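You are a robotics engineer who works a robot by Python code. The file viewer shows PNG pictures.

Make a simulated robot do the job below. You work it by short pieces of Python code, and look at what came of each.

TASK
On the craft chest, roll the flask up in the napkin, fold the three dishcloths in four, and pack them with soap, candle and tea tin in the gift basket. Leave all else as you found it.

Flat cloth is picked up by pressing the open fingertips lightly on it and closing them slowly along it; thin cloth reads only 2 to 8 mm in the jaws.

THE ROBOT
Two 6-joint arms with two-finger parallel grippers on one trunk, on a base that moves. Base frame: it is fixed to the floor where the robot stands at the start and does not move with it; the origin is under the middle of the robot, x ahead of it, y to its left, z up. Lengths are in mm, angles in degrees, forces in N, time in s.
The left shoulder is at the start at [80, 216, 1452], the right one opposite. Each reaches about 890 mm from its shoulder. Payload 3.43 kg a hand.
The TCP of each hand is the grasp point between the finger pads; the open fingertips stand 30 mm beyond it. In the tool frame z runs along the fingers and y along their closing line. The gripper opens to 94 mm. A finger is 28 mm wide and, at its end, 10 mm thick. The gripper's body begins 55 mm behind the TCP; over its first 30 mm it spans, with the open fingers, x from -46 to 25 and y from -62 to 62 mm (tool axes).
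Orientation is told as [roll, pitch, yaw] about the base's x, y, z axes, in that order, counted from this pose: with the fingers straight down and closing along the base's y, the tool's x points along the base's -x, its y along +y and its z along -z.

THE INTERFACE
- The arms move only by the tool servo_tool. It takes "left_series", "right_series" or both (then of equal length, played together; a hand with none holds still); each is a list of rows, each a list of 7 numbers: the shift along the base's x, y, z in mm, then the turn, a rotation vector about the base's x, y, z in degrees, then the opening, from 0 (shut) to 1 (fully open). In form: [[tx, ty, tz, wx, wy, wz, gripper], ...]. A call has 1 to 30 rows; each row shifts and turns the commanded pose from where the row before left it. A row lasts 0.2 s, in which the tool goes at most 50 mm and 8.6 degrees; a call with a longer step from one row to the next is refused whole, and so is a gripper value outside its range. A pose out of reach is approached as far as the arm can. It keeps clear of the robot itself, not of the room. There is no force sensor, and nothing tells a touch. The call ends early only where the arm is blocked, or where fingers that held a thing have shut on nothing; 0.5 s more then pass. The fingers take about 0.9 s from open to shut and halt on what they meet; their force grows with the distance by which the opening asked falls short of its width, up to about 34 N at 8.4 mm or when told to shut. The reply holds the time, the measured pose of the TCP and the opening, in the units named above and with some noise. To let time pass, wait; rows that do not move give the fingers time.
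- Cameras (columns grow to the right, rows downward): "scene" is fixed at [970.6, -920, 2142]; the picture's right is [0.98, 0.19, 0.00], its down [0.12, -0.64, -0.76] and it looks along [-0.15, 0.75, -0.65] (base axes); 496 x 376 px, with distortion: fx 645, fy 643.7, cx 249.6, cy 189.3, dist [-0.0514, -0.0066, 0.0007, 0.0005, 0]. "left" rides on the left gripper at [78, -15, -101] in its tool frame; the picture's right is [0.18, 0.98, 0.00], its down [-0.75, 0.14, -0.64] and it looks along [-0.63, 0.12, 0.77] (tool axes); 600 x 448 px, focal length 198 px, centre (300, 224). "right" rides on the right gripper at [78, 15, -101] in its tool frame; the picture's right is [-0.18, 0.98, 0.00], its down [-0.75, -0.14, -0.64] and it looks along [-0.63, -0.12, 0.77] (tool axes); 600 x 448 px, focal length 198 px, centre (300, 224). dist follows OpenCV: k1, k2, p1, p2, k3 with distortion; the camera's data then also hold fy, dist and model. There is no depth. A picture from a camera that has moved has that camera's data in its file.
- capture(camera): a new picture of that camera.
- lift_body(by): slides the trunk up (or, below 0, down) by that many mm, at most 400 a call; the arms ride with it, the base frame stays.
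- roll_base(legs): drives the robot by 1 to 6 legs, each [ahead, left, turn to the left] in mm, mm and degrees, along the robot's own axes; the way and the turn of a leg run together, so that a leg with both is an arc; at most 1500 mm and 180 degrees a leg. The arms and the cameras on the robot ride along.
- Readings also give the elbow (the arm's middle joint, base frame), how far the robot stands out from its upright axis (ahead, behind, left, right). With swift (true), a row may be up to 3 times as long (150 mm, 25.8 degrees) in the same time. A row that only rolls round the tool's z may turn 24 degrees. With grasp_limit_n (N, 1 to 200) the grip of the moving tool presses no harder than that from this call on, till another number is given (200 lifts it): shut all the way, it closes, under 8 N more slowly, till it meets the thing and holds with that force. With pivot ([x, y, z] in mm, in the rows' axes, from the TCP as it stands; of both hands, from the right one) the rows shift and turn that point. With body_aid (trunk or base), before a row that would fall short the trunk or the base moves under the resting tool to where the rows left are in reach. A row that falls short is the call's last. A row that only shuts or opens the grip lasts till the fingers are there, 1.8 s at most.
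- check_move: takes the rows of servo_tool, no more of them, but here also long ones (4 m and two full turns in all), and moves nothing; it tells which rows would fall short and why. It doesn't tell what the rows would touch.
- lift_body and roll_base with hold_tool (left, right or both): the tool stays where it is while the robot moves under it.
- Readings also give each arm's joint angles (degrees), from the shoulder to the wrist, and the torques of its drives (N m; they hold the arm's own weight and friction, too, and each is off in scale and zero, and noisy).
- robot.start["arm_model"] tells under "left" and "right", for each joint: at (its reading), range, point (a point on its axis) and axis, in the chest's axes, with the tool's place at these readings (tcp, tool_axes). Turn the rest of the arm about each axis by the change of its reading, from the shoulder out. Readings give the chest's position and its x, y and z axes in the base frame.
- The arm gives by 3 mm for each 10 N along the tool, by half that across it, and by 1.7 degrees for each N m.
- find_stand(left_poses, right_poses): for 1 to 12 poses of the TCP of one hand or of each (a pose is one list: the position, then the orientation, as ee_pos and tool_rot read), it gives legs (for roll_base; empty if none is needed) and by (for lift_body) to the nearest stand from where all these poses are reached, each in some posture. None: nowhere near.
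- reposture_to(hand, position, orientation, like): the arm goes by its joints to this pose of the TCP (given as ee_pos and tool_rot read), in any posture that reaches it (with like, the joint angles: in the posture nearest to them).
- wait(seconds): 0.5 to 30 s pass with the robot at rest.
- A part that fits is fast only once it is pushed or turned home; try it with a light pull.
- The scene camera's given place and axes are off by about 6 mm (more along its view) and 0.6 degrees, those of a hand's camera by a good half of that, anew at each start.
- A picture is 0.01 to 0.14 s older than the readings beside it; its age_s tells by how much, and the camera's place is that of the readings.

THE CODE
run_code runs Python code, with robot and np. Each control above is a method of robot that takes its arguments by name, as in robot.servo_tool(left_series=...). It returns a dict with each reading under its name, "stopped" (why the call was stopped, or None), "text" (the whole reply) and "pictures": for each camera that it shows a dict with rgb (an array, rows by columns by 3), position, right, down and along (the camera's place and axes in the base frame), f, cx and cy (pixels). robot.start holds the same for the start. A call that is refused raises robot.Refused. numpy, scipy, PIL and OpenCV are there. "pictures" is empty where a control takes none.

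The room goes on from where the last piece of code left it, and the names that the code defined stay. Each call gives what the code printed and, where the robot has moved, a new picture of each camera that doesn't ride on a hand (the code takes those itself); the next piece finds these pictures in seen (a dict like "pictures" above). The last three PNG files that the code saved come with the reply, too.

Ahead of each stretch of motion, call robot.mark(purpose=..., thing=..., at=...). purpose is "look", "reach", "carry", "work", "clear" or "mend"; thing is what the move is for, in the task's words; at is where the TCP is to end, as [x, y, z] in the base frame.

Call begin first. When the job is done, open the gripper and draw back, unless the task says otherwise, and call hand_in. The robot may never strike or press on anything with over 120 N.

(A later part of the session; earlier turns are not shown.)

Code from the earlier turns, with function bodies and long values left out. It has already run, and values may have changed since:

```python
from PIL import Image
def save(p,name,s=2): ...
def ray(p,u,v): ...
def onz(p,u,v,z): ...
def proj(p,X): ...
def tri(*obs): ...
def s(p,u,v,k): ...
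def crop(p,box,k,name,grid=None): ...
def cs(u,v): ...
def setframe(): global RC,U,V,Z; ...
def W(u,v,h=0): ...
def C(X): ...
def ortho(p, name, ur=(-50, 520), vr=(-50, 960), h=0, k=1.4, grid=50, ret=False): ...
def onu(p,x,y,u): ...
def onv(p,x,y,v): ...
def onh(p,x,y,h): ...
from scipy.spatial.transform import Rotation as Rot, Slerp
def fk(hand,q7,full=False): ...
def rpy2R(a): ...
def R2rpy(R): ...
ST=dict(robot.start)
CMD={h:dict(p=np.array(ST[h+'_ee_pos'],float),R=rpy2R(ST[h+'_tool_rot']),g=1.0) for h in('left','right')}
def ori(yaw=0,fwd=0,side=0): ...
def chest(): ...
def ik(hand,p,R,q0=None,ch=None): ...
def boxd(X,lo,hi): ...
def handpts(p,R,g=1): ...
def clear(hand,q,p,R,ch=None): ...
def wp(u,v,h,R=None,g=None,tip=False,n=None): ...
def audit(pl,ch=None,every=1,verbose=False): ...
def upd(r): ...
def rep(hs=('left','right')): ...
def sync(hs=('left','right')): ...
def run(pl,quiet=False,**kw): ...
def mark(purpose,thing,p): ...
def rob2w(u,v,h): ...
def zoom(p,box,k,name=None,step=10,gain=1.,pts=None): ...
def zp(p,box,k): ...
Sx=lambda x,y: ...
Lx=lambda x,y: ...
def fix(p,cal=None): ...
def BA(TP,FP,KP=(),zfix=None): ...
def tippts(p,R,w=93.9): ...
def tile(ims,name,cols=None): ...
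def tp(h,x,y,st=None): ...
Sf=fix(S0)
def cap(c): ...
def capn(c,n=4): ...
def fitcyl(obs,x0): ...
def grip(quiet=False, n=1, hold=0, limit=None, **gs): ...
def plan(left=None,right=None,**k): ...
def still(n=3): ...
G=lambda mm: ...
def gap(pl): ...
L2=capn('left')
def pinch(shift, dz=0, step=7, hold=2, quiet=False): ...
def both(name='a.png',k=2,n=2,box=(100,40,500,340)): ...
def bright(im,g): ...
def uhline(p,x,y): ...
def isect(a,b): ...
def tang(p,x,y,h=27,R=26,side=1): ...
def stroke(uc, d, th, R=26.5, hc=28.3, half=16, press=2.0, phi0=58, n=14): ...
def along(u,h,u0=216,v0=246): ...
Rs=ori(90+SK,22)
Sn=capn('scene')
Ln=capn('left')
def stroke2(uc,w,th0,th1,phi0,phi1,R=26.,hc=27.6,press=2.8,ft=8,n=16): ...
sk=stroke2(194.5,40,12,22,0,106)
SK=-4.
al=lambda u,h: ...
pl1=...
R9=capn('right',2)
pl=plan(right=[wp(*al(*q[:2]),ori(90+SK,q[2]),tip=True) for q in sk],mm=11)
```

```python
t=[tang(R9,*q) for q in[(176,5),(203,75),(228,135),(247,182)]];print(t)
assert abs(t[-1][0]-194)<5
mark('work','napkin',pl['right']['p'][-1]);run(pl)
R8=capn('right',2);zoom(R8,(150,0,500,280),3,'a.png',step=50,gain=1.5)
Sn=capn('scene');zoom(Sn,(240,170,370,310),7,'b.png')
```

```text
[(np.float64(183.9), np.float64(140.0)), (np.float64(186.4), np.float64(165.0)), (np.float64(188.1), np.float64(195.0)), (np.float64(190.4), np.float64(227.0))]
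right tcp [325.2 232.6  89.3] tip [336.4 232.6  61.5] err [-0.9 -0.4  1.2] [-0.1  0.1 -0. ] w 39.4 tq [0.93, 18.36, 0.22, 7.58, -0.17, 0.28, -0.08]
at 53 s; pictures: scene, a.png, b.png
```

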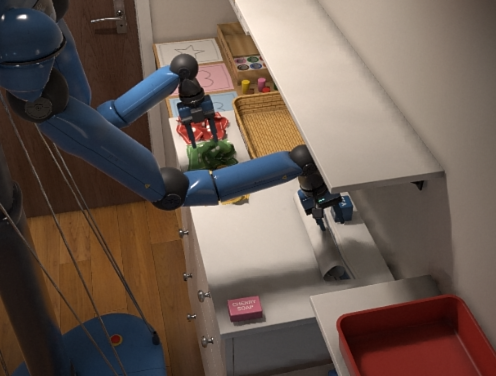

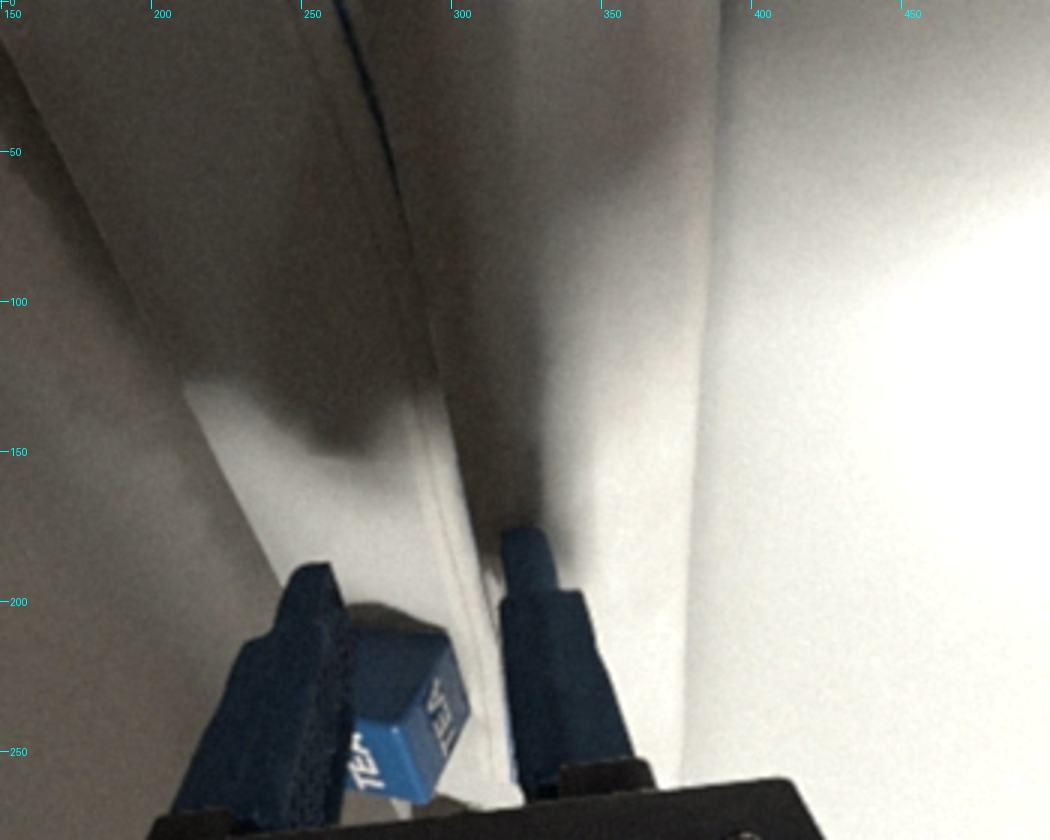

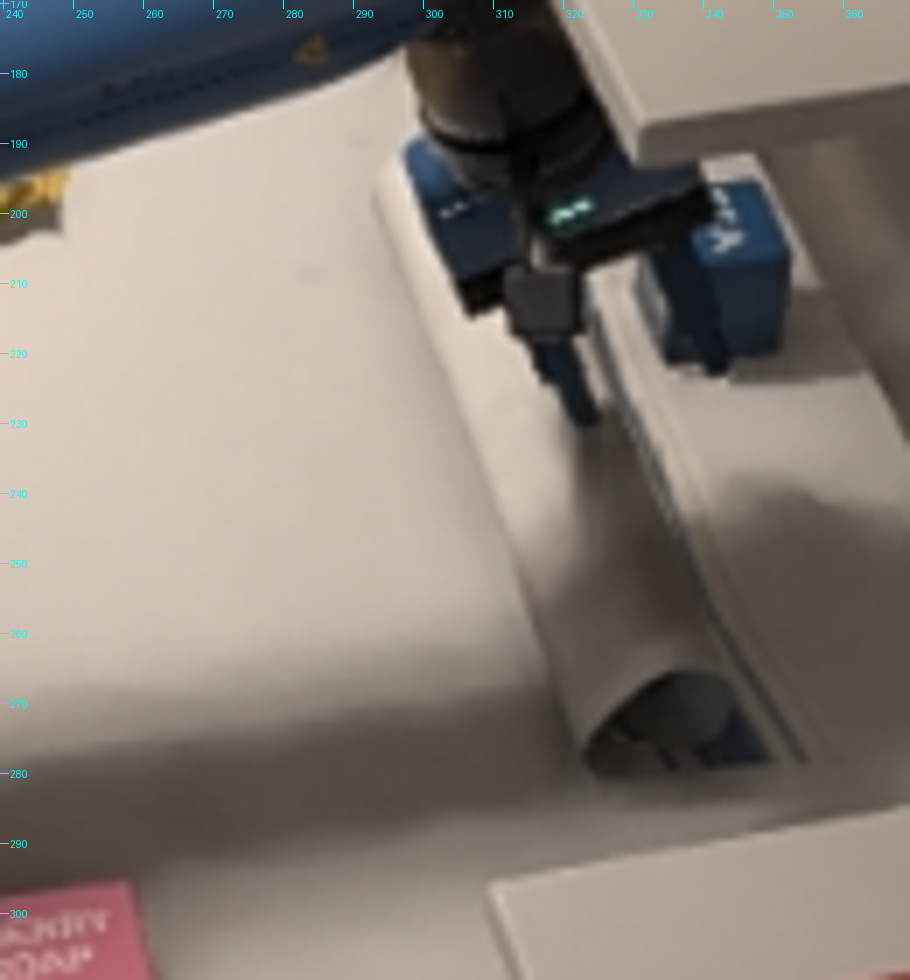

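```python
zz=zp(Sn,(240,170,370,310),7)
for q in[(385,240),(440,375),(495,510),(550,660)]: print('near',tang(*zz(*q)))
print('near',[tang(R8,*q) for q in[(390,5),(387,70),(382,150),(377,240)]])
print('far',[tang(R8,*q,side=-1) for q in[(284,75),(297,135),(310,185)]])
for q in [(612,360),(668,500),(700,580)]: print('far',tang(*zz(*q),side=-1))
bright(ortho(R8,None,ur=(240,460),vr=(60,460),k=3,grid=20,h=2),1.5).save('o.png')
```

```text
near (np.float64(304.8), np.float64(363.0))
near (np.float64(304.0), np.float64(284.0))
near (np.float64(303.2), np.float64(210.0))
near (np.float64(300.2), np.float64(134.0))
near [(np.float64(301.0), np.float64(148.0)), (np.float64(301.7), np.float64(172.0)), (np.float64(303.8), np.float64(216.0)), (np.float64(307.4), np.float64(305.0))]
far [(np.float64(307.4), np.float64(162.0)), (np.float64(308.6), np.float64(199.0)), (np.float64(308.1), np.float64(243.0))]
far (np.float64(314.1), np.float64(277.0))
far (np.float64(310.8), np.float64(201.0))
far (np.float64(308.9), np.float64(160.0))
at 53 s; pictures: o.png
```

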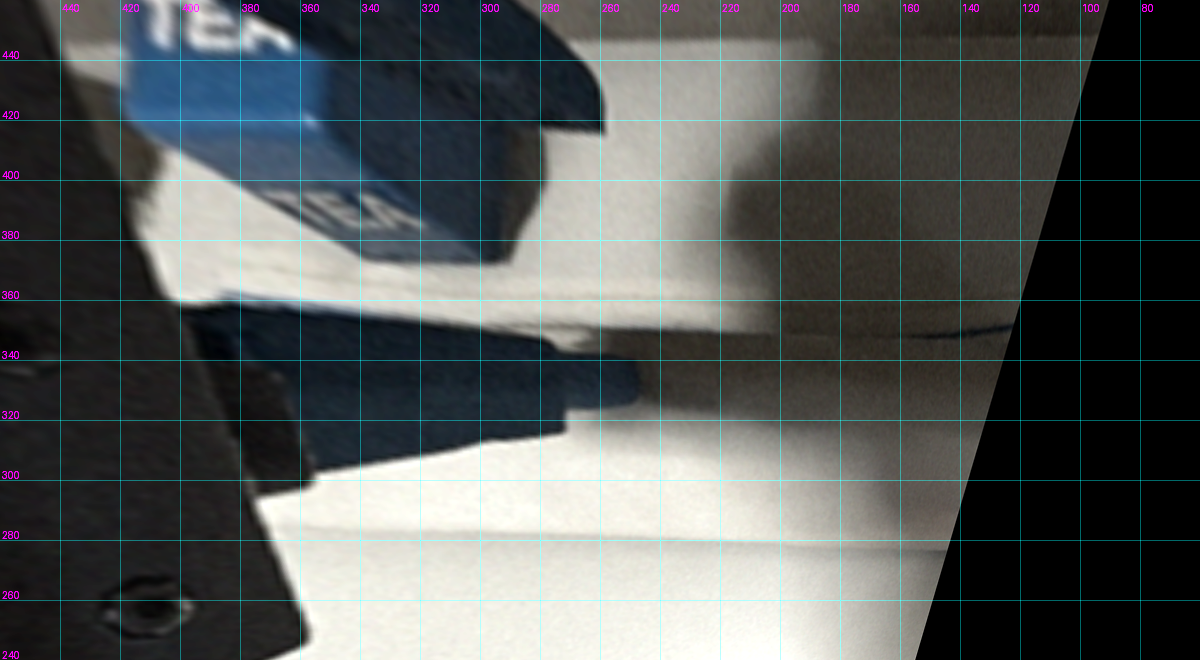

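```python
def direct(h,items):
    # one row per item (tip position, R, opening), no smoothing
    P_=[CMD[h]['p']];Rs_=[CMD[h]['R']];g=[]
    for tip,R,gg in items: P_.append(tip-30*R[:,2]);Rs_.append(R);g.append(gg)
    P_=np.array(P_);rr=Rot.from_matrix(Rs_)
    rows=np.c_[np.diff(P_,axis=0),np.degrees((rr[1:]*rr[:-1].inv()).as_rotvec()),g]
    return {h:dict(rows=rows,p=P_[1:],R=np.array(Rs_[1:]),g=np.array(g))}
def byN(N,th,w,v=236,sk=-2):
    t=np.radians(th);c=np.array(N)+w/2*np.array([np.cos(t),np.sin(t)])
    return (W(c[0],v,c[1]),ori(90+sk,th),G(w))
def wedge(c0,th=22,phi1=45,R=27.5,hc=28.5,t0=10,n=8):
    t=np.radians(th);tot=t0+R*(np.radians(phi1)+t);out=[]
    for s_ in np.linspace(0,tot,n):
        ph=-t+max(0,s_-t0)/R
        out.append(np.array([c0+s_,hc])+R*np.array([-np.cos(ph),np.sin(ph)])+max(0,t0-s_)*np.array([np.sin(t),-np.cos(t)]))
    return out,c0+tot
tip0=C(CMD['right']['p']+30*CMD['right']['R'][:,2]);R_0=CMD['right']['R'];a=U*.927+Z*.375
it=[(W(*tip0),R_0,G(50)),(W(*tip0)+2*a-.5*Z,R_0,G(60)),(W(*tip0)+5*a-1*Z,R_0,G(70)),(W(*tip0)+8*a-1*Z,R_0,G(70)),(W(*tip0)+9*a-1*Z,R_0,G(70))]
it+=[byN((289,69),22,70,234,-3),byN((261,39),22,70,235),byN((262,14),22,70)]
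ws,cend=wedge(296);print(np.array(ws),cend)
it+=[byN(q,22,70) for q in ws]
t=np.radians(15);cg=np.array([cend-2,28.5])+12*np.array([np.sin(t),-np.cos(t)])
it+=[byN((cend-33,40),19,70),(W(cg[0],236,cg[1]),ori(88,15),G(70))]
pl=direct('right',it);print(np.linalg.norm(pl['right']['rows'][:,:3],axis=1));audit(pl)
mark('work','napkin',pl['right']['p'][-1]);run(pl)
R8=capn('right',2);zoom(R8,(150,0,500,280),3,'a.png',step=50,gain=1.5)
Sn=capn('scene');zoom(Sn,(260,170,390,310),7,'b.png')
```

```text
[[274.2   8.9]
 [278.   14.5]
 [281.9  20.1]
 [286.7  26. ]
 [292.8  32. ]
 [300.3  37.9]
 [308.9  43.3]
 [318.7  47.9]] 338.1576914679955
[ 0.   1.9  2.9  3.   1.  31.1 41.  25.  13.3  6.7  6.8  7.6  8.6  9.5 10.2 10.8 14.6 34. ]
right 18 rows; ikerr 0.0 {'shelf': 17, 'shelf2': 176, 'wall': 62, 'shelf3': 654, 'brk': 533, 'bodyh': 77} 
   qmin [ -4.   24.4  47.2  -1.4 -82.2 -84.8] qmax [ -3.4  39.7  77.8  -0.8 -71.9 -83. ] maxstep 13.6
right tcp [330.5 235.5  46.2] tip [338.2 235.6  17.2] err [-1.  -0.5  0.3] [ 0.1  0.1 -0. ] w 70.1 tq [-0.03, 21.55, 0.16, 6.91, -0.19, 0.24, -0.05]
at 58 s; pictures: scene, a.png, b.png
```

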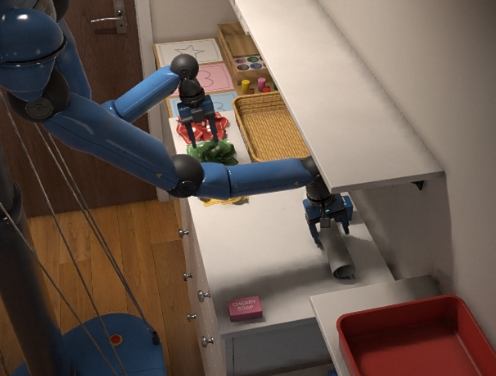

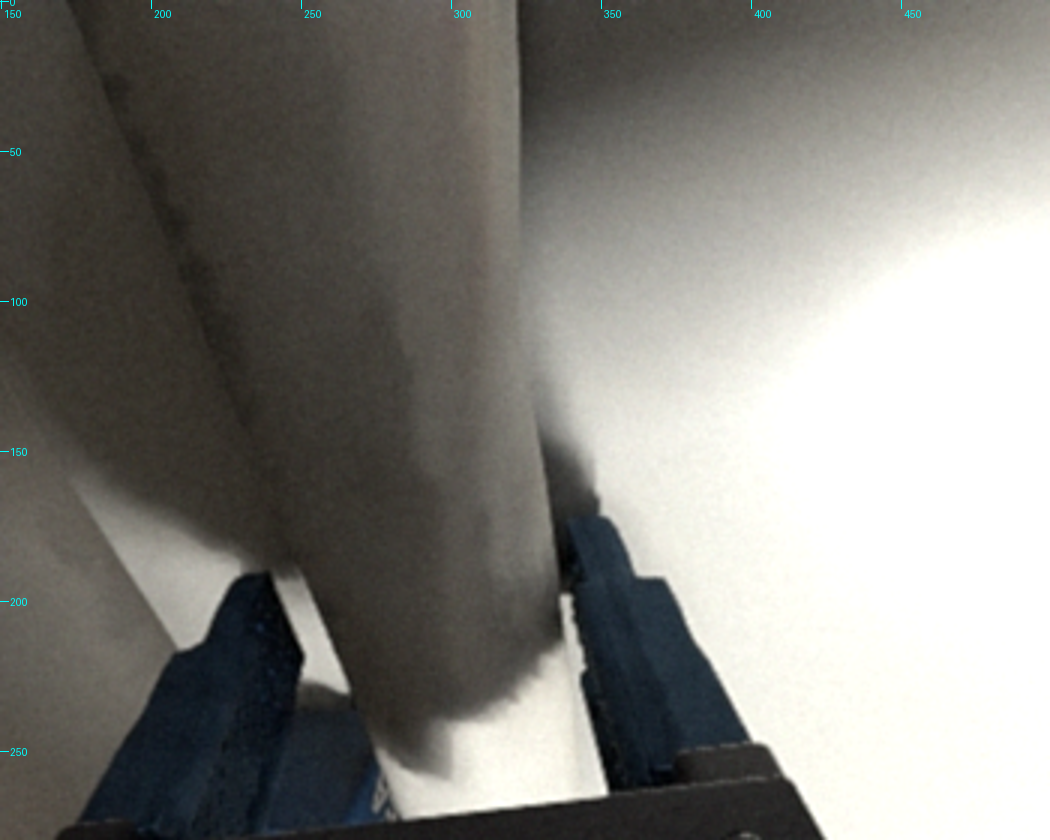

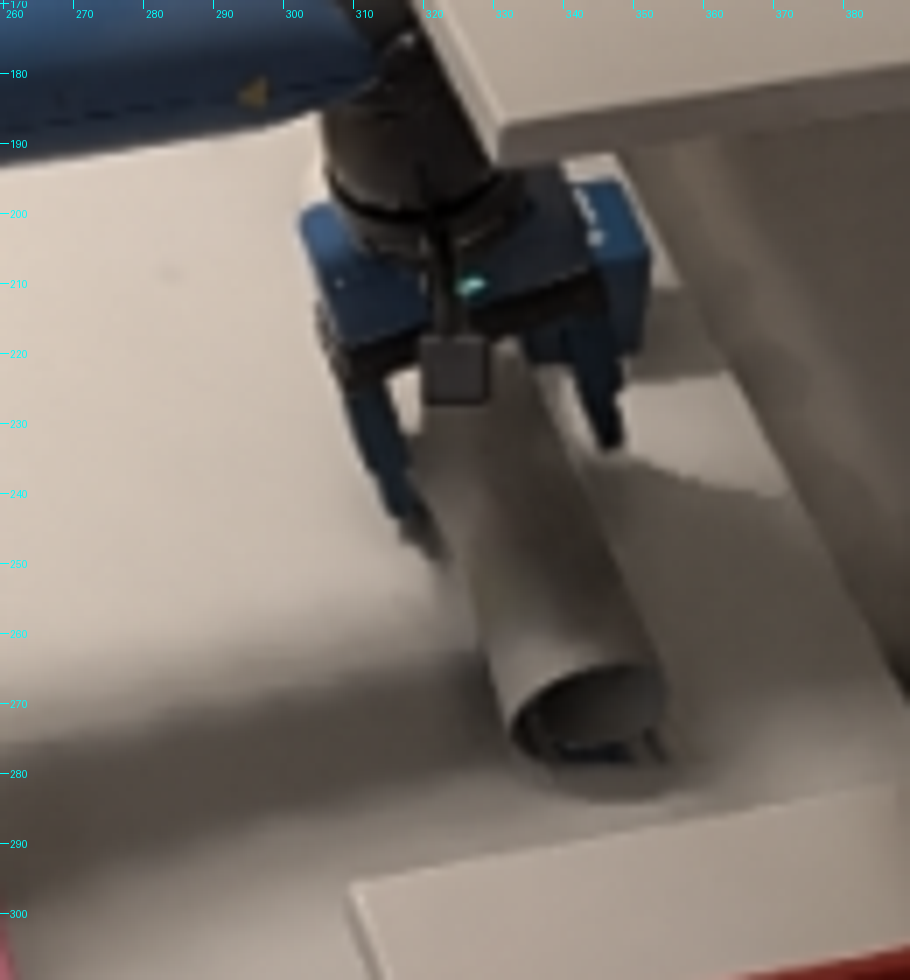

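```python
print('near',[tang(R8,*q) for q in[(323,5),(324,90),(333,170),(345,240)]])
print('far',[tang(R8,*q,side=-1) for q in[(175,5),(215,100),(252,192),(270,240)]])
zz=zp(Sn,(260,170,390,310),7)
print('tail',onh(*zz(683,757),2),onh(*zz(665,762),2),'end',onh(*zz(590,712),28))
mark('work','napkin',CMD['right']['p'])
run(plan(right=[dict(p=CMD['right']['p']-3*U,g=0,n=1)]));grip(right=0,hold=0)
```

```text
near [(np.float64(327.1), np.float64(146.0)), (np.float64(330.4), np.float64(171.0)), (np.float64(330.6), np.float64(211.0)), (np.float64(327.7), np.float64(268.0))]
far [(np.float64(329.4), np.float64(131.0)), (np.float64(329.4), np.float64(165.0)), (np.float64(330.6), np.float64(222.0)), (np.float64(332.7), np.float64(271.0))]
tail [361.2  90.2   2. ] [354.2  89.4   2. ] end [326.   95.8  28. ]
right tcp [327.7 235.2  46.6] tip [335.4 235.3  17.6] err [-0.8 -0.8  0.7] [ 0.1  0.2 -0. ] w 49.6 tq [-0.43, 22.46, 0.15, 7.89, -0.13, 0.19, -0.06]
right tcp [327.7 235.2  46.6] tip [335.4 235.3  17.6] err [-0.8 -0.8  0.7] [ 0.1  0.2 -0. ] w 49.6 tq [-0.25, 22.0, -0.07, 8.02, -0.06, 0.31, -0.14]
at 60 s; pictures: scene
```

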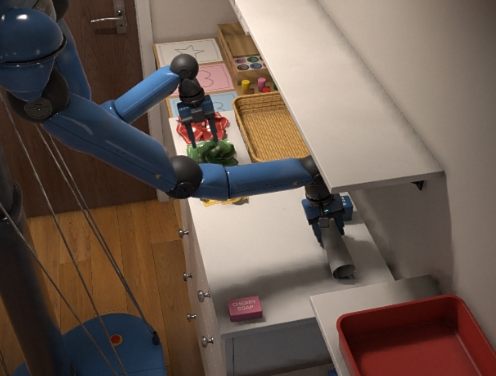

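```python
p0=CMD['right']['p'].copy()
run(plan(right=[dict(p=p0-25*U+3*Z),dict(p=p0-70*U,n=2)],mm=25),quiet=True)
t0=CMD['right']['p']+30*CMD['right']['R'][:,2];Rq=CMD['right']['R'];a15=U*.966+Z*.259
ws,cend=wedge(259)
it=[(t0,Rq,G(62)),(t0+2*a15,ori(88,17),G(70)),(t0+6*a15+2*Z,ori(88,20),G(70))]+[byN(q,22,70) for q in ws]
t=np.radians(15);cg=np.array([cend-4,28.3])+12*np.array([np.sin(t),-np.cos(t)])
it+=[byN((cend-33,40),19,70),(W(cg[0],236,cg[1]),ori(88,15),G(70))]
pl=direct('right',it);print(np.linalg.norm(pl['right']['rows'][:,:3],axis=1));audit(pl)
run(pl)
R8=capn('right',2);zoom(R8,(150,0,500,280),3,'a.png',step=50,gain=1.5)
Sn=capn('scene');zoom(Sn,(260,170,390,310),7,'b.png')
```

```text
[ 0.   1.   3.5  3.5  6.7  6.8  7.6  8.6  9.5 10.2 10.8 14.6 34.1]
right 13 rows; ikerr 0.0 {'shelf': 38, 'shelf2': 180, 'wall': 99, 'shelf3': 654, 'brk': 539, 'bodyh': 77} 
   qmin [ -4.2  19.9  63.1  -1.4 -82.8 -84.6] qmax [ -3.8  30.6  79.3  -0.9 -77.3 -84.2] maxstep 9.9
right tcp [291.8 235.6  46.6] tip [299.5 235.6  17.6] err [-0.7 -0.4  0.9] [-0.   0.3 -0.1] w 69.8 tq [0.36, 18.68, -0.16, 7.81, -0.05, 0.13, -0.1]
at 66 s; pictures: scene, a.png, b.png
```

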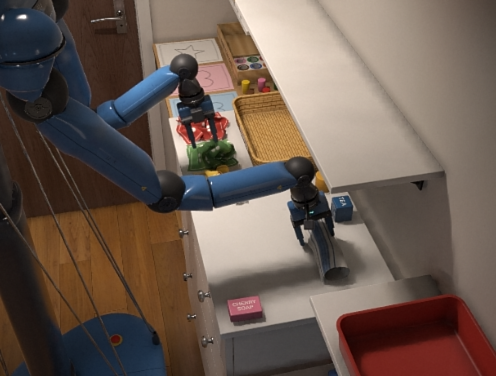

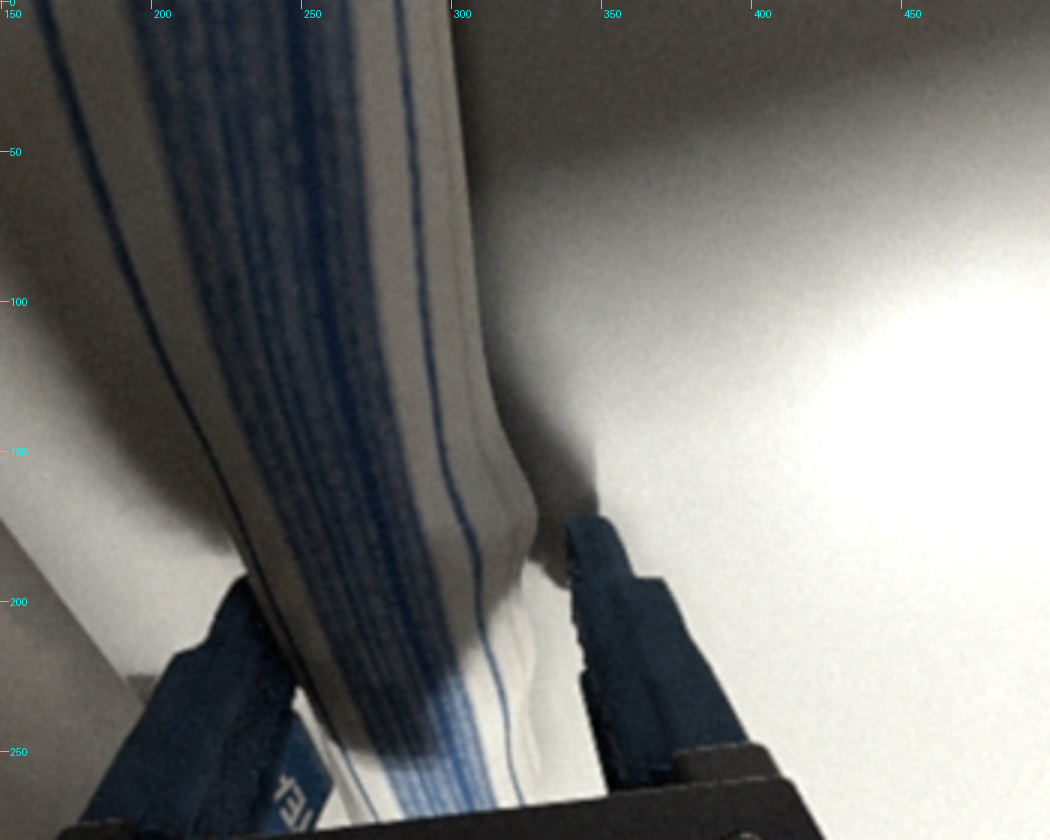

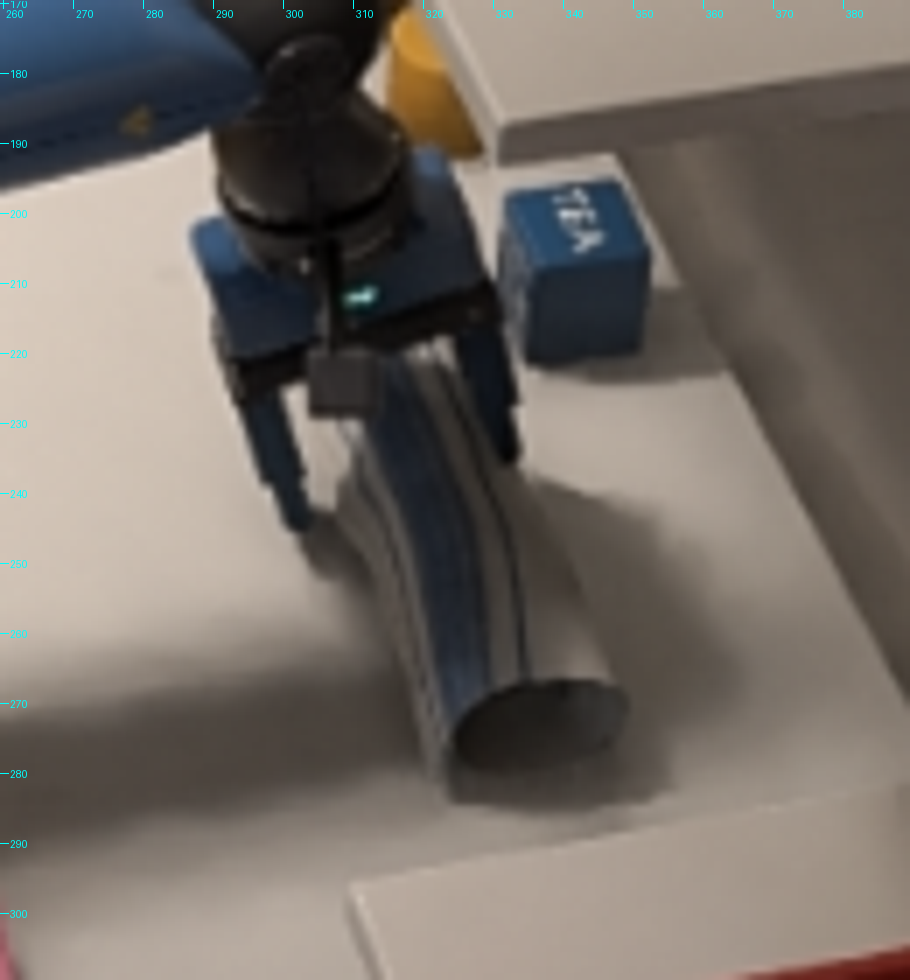

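```python
R8=capn('right',2);rep()
print('near',[tang(R8,*q) for q in[(300,5),(308,90),(327,170),(328,240)]])
print('far',[tang(R8,*q,side=-1) for q in[(228,180),(250,225),(270,255)]])
zz=zp(Sn,(260,170,390,310),7)
print('far S',[tang(*zz(*q),side=-1) for q in[(560,560),(600,650)]],'near S',[tang(*zz(*q)) for q in[(385,610),(420,720)]],'end',onh(*zz(540,728),28))
save(R8,'right.png')
ortho(Sf,'o.png',ur=(190,480),vr=(480,920),h=65,k=2.6,grid=20)
zoom(L2,(215,135,445,260),6,'a.png')
```

```text
left tcp [ 64.6 583.7 141.3] tip [ 69.7 579.5 112. ] err [-0.2 -0.5  0. ] [-0.   0.1 -0.1] w 52.1 tq [0.11, 7.32, -0.56, 6.66, 0.24, 0.28, 0.02]
right tcp [291.8 235.6  46.6] tip [299.5 235.6  17.6] err [-0.7 -0.4  0.9] [-0.   0.3 -0.1] w 69.8 tq [0.36, 18.68, -0.16, 7.81, -0.05, 0.13, -0.1]
near [(np.float64(297.0), np.float64(143.0)), (np.float64(299.2), np.float64(170.0)), (np.float64(295.3), np.float64(211.0)), (np.float64(302.5), np.float64(270.0))]
far [(np.float64(305.0), np.float64(212.0)), (np.float64(305.2), np.float64(254.0)), (np.float64(300.3), np.float64(293.0))]
far S [(np.float64(312.2), np.float64(169.0)), (np.float64(311.5), np.float64(124.0))] near S [(np.float64(298.8), np.float64(160.0)), (np.float64(295.0), np.float64(106.0))] end [306.6  92.6  28. ]
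at 66 s; pictures: right.png, o.png, a.png
```

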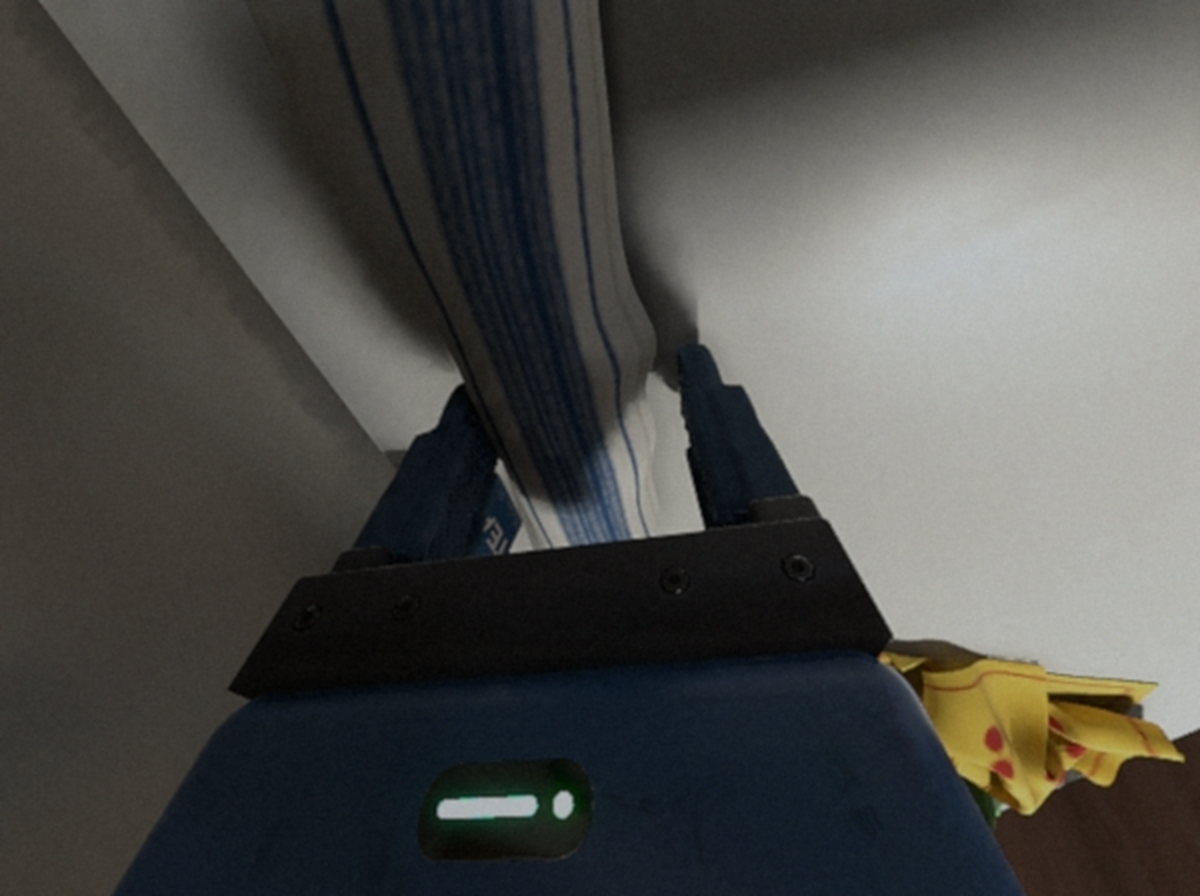

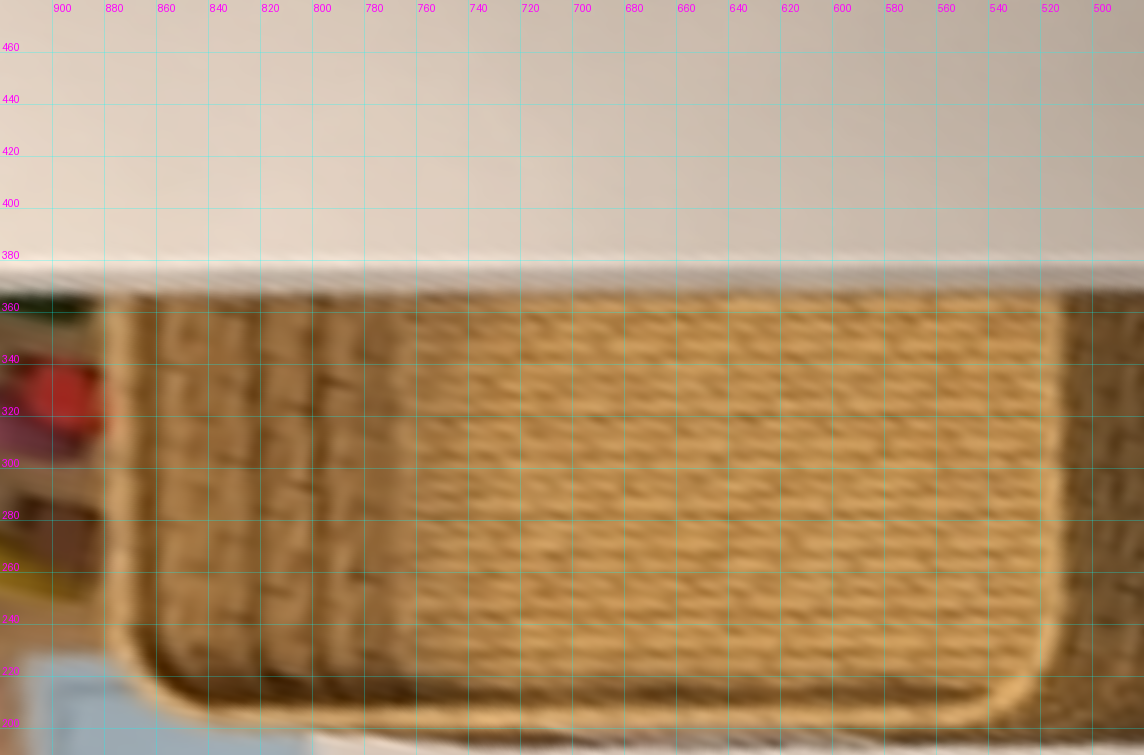

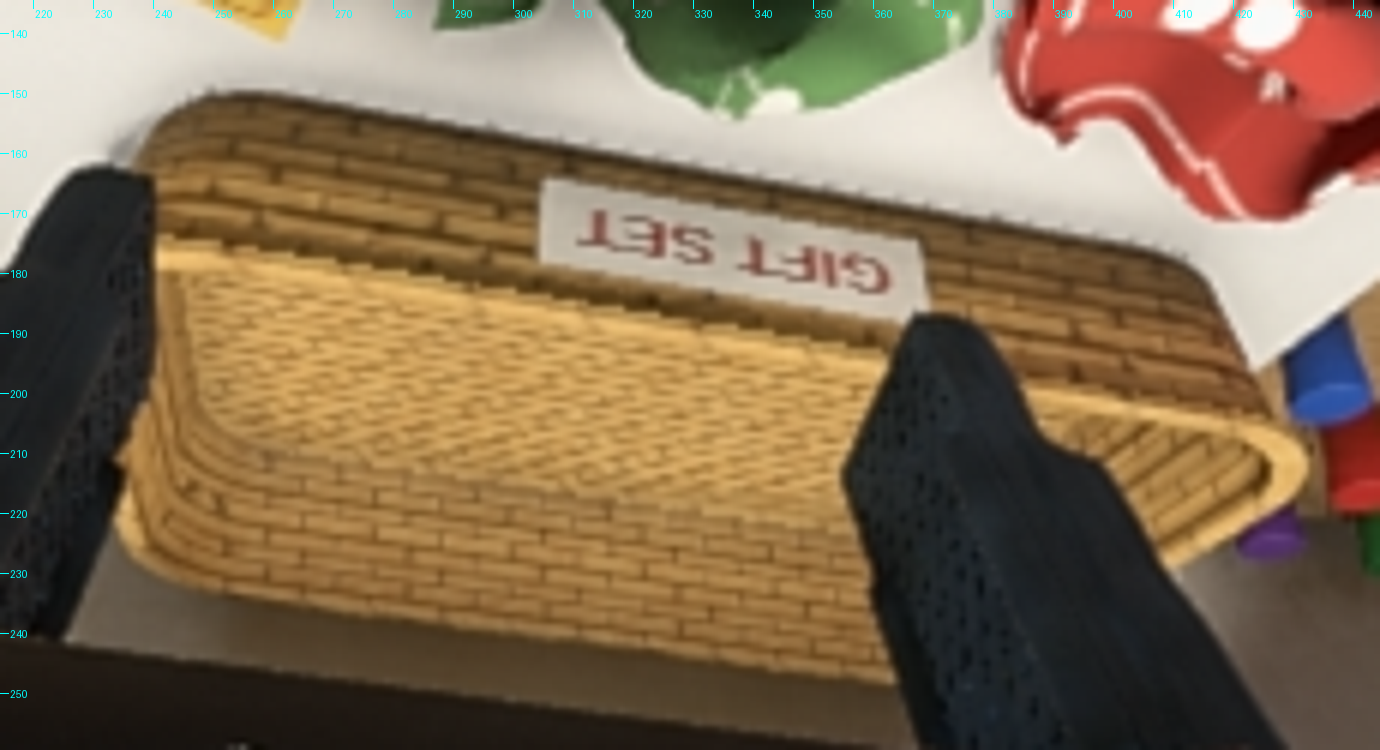

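```python
z2=zp(L2,(215,135,445,260),6)
print('floor back L2',onh(*z2(600,492),6),'Ln',onh(*s(Ln,1050,290,2),6),onh(*s(Ln,1150,185,2),6),'floor right',onh(*s(Ln,880,368,2),6))
print('rim front',isect(uhline(*z2(600,308)),(np.array([204.,65]),np.array([204.,65])-C(Sf['position'])[[0,2]])))
print('rim back',isect(uhline(*z2(600,640)),uhline(*s(Ln,1150,345,2))),'floor back',isect(uhline(*z2(600,492)),uhline(*s(Ln,1050,290,2))))
print('rim back h65',onh(*z2(600,640),65),onh(*s(Ln,1150,345,2),65),'front bottom',onh(*z2(600,150),0))
Sn=capn('scene',2)
X,e=tri(s(Ln,287,27,2),(Sn,115.5,340));print('estop',X,C(X),e)
X,e=tri(s(Ln,394,85,2),(Sn,156,337));print('anchor',X,C(X),e)
for z in(150,250,300): print(z,C(onz(*s(Ln,421,180,2),z)),C(onz(*s(Ln,428,240,2),z)))
print(C([*ST['robot x, y, heading'][:2],0]),ST['stands out'])
```

```text
floor back L2 [413.3 696.2   6. ] Ln [410.2 603.1   6. ] [400.5 667.6   6. ] floor right [326.4 526.4   6. ]
rim front [204.7  62.6]
rim back [346.3 100.4] floor back [382.2  22.5]
rim back h65 [440.1 705.4  65. ] [433.4 600.   65. ] front bottom [214.9 650.3   0. ]
estop [237.5 349.  269.9] [-289.2  563.6 -679.5] [0.3, 0.3]
anchor [381.6 374.  293.2] [-147.4  527.5 -656.2] [0.4, 0.4]
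150 [-150.   355.3 -799.4] [-150.7  231.8 -799.4]
250 [-132.3  386.4 -699.4] [-132.9  275.  -699.4]
300 [-123.4  402.  -649.4] [-124.   296.6 -649.4]
[-376.7  422.4 -949.4] [720.0, 390.0, 340.0, 370.0]
at 66 s; pictures: none, as the robot has not moved
```

```python
mark('carry','flask in napkin',W(380,689,50))
run(plan(right=[dict(p=CMD['right']['p']+6.5*U,g=0,n=1)]),quiet=True);grip(right=0)
def rollpose(u,v,h,th,yaw=88): 
    R=ori(yaw,th);return dict(p=W(u,v,h)-18*R[:,2],R=R)
pl=plan(right=[rollpose(300,240,55,20),rollpose(305,300,108,36),rollpose(350,451,116,38)],
        left=[wp(75,590,135,ori(-90,16,-8),tip=True),wp(85,600,160,ori(-90,24,-8),tip=True),wp(90,600,170,ori(-90,28,-8),tip=True)],mm=30)
audit(pl);print(gap(pl));run(pl)
R8=capn('right',2);Ln=capn('left',2);tile([Image.fromarray(Ln['rgb']),bright(Image.fromarray(R8['rgb']),1.4)],'a.png')
Sn=capn('scene');zoom(Sn,(220,90,380,260),6,'b.png')
```

```text
right tcp [297.6 235.7  47.4] tip [305.3 235.7  18.4] err [-1.4 -0.3  1.7] [-0.  -0.  -0.1] w 49.9 tq [-0.08, 17.42, 0.31, 6.84, -0.12, 0.09, -0.03]
left 10 rows; ikerr 0.0 {'shelf': 148, 'shelf2': 603, 'wall': 325, 'shelf3': 294, 'brk': 282, 'bodyh': 139} 
   qmin [  -2.8   -3.9  127.1    7.4 -113.1  -85.4] qmax [  -0.4   -0.1  136.1    7.8 -103.8  -82.8] maxstep 3.5
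right 10 rows; ikerr 0.0 {'shelf': 26, 'shelf2': 181, 'wall': 63, 'shelf3': 441, 'brk': 322, 'bodyh': 94} 
   qmin [-26.3  21.4  61.4 -17.3 -78.9 -84.5] qmax [ -4.   36.5  86.   -1.1 -63.9 -59.3] maxstep 8.9
141
left tcp [ 75.6 603.3 196.5] tip [ 89.6 599.2 170.3] err [-0.4 -0.7  0.3] [-0.1 -0.  -0.3] w 52.1 tq [-0.07, 6.11, -0.49, 6.5, 0.19, 0.63, 0.03]
right tcp [338.4 450.  130.9] tip [356.8 450.2 107.2] err [-0.5 -1.   0.7] [0.3 0.1 0. ] w 49.9 tq [-0.38, 21.62, -0.59, 9.31, -0.45, 0.65, -0.07]
at 70 s; pictures: scene, a.png, b.png
```

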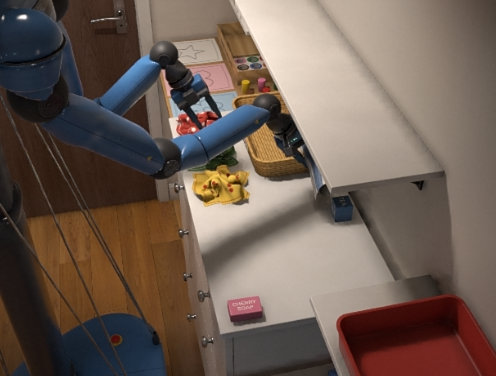

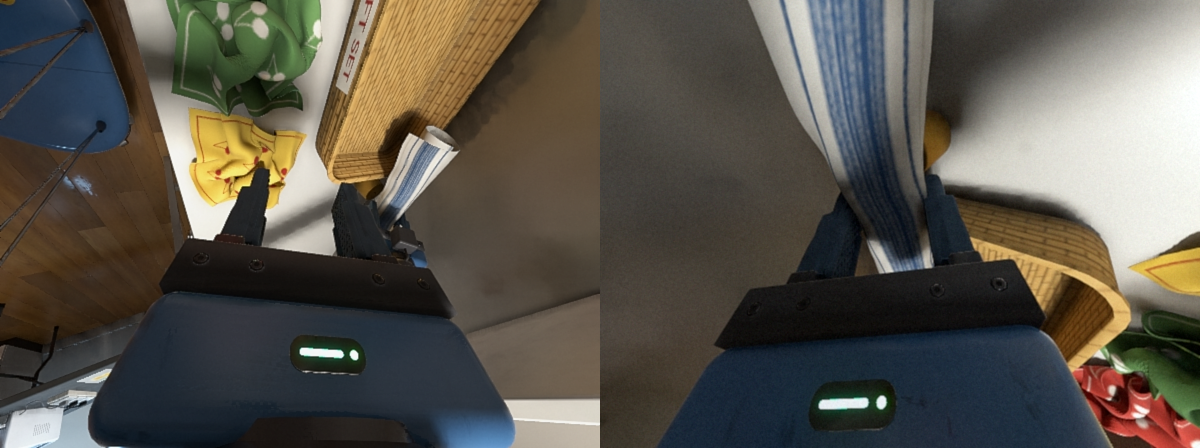

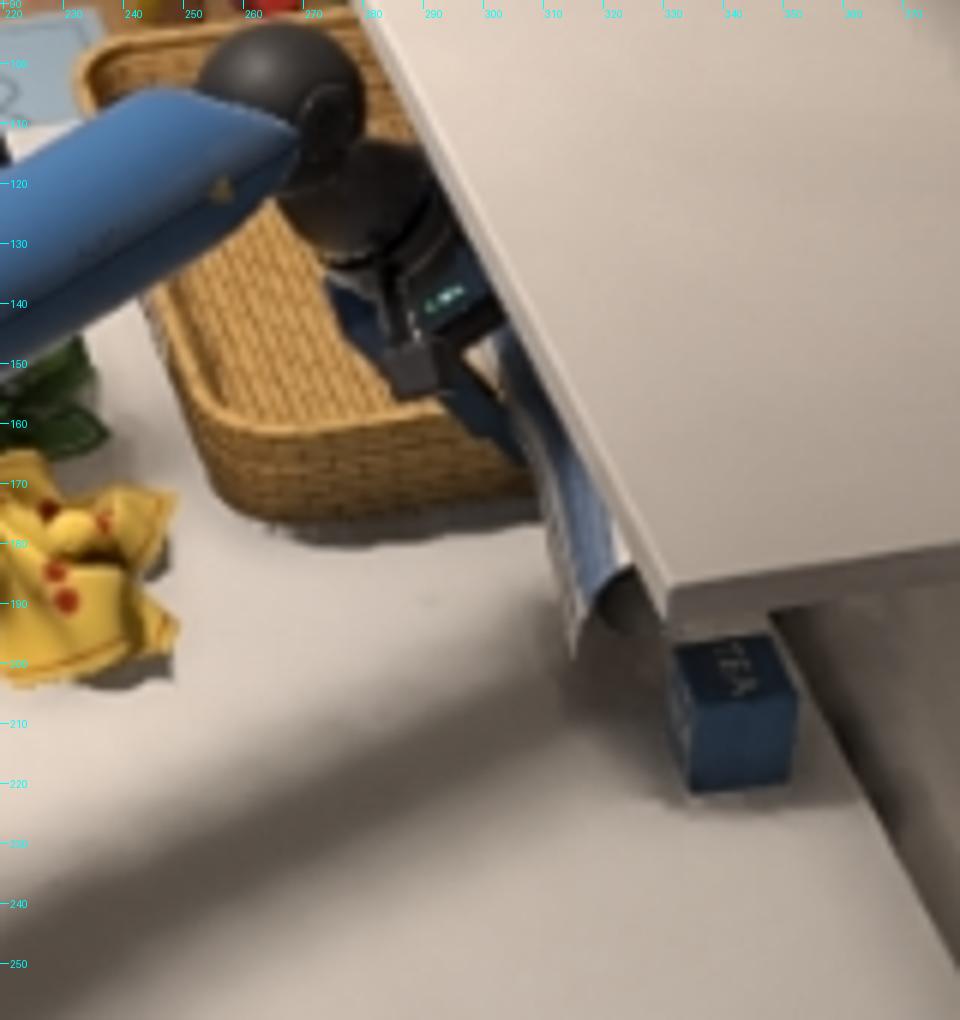

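```python
L7=Ln
def base_to(u,v):
    x,y,hd=ST['robot x, y, heading'];d=W(u,v)[:2]-[x,y];t=np.radians(hd)
    a=[d[0]*np.cos(t)+d[1]*np.sin(t),-d[0]*np.sin(t)+d[1]*np.cos(t)]
    old={h:(np.array(ST[h+'_ee_pos'])-CMD[h]['p']) for h in CMD}
    r=robot.roll_base(legs=[[float(a[0]),float(a[1]),0.]]);upd(r);print(r['stopped'],C([*ST['robot x, y, heading'][:2],0]),ST['robot x, y, heading'])
    sync()
    for h in CMD: CMD[h]['p']-=old[h]
    rep()
base_to(-360,660)
R8=capn('right',2);Ln=capn('left',4);save(Ln,'left.png');bright(Image.fromarray(R8['rgb']).resize((1200,896)),1.4).save('right.png')
```

```text
None [-357.7  651.5 -949.4] [139.0, 401.2, 23.6]
left tcp [ 92.4 838.4 195.9] tip [106.4 834.3 169.7] err [-0.4 -0.7  0.3] [0. 0. 0.] w 52.1 tq [0.25, 5.72, -0.45, 6.83, 0.3, 0.66, -0.01]
right tcp [355.8 686.2 129.9] tip [374.2 686.3 106.2] err [-0.5 -1.   0.7] [0. 0. 0.] w 49.9 tq [0.49, 22.03, 0.13, 8.54, -0.55, 0.77, 0.05]
at 74 s; pictures: scene, left.png, right.png
```

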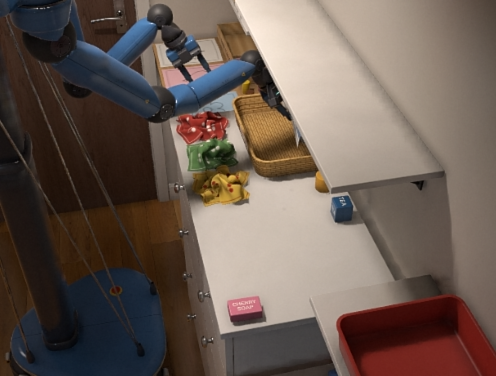

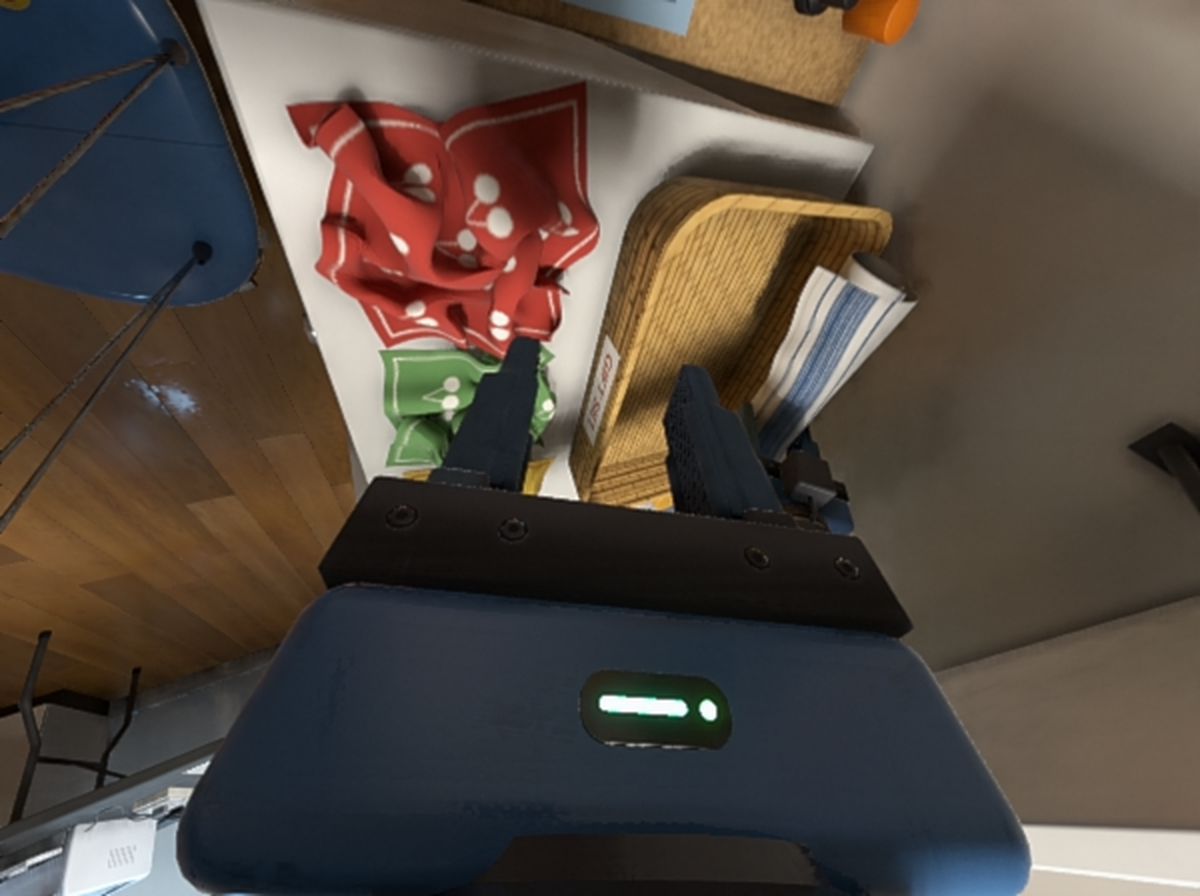

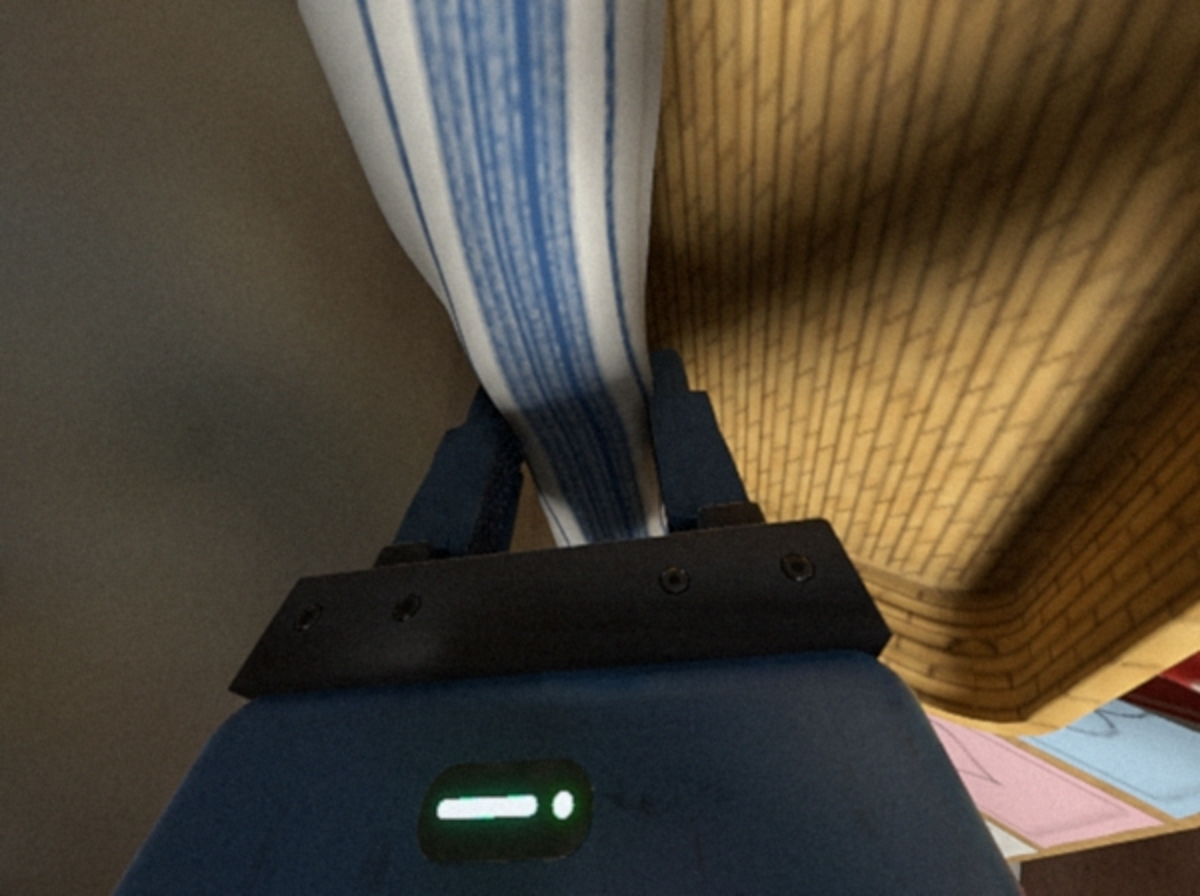

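```python
L8=Ln
tile([ortho(L8,None,ur=(-30,480),vr=(560,940),k=1.9,grid=20,h=2),ortho(L8,None,ur=(-30,480),vr=(560,940),k=1.9,grid=20,h=63)],'o.png')
ortho(L7,'o2.png',ur=(-30,480),vr=(380,760),k=1.9,grid=20,h=4)
print('roll left end',onu(*s(L8,880,265,2),372),onu(*s(L8,818,267,2),340))
print('floor left R',onh(*s(R8,900,572,2),6),'floor front',onh(*s(R8,1100,420,2),6))
```

```text
roll left end [372.  845.6 102.1] [340.  832.1  78. ]
floor left R [258.  848.7   6. ] floor front [226.4 725.3   6. ]
at 74 s; pictures: o.png, o2.png
```

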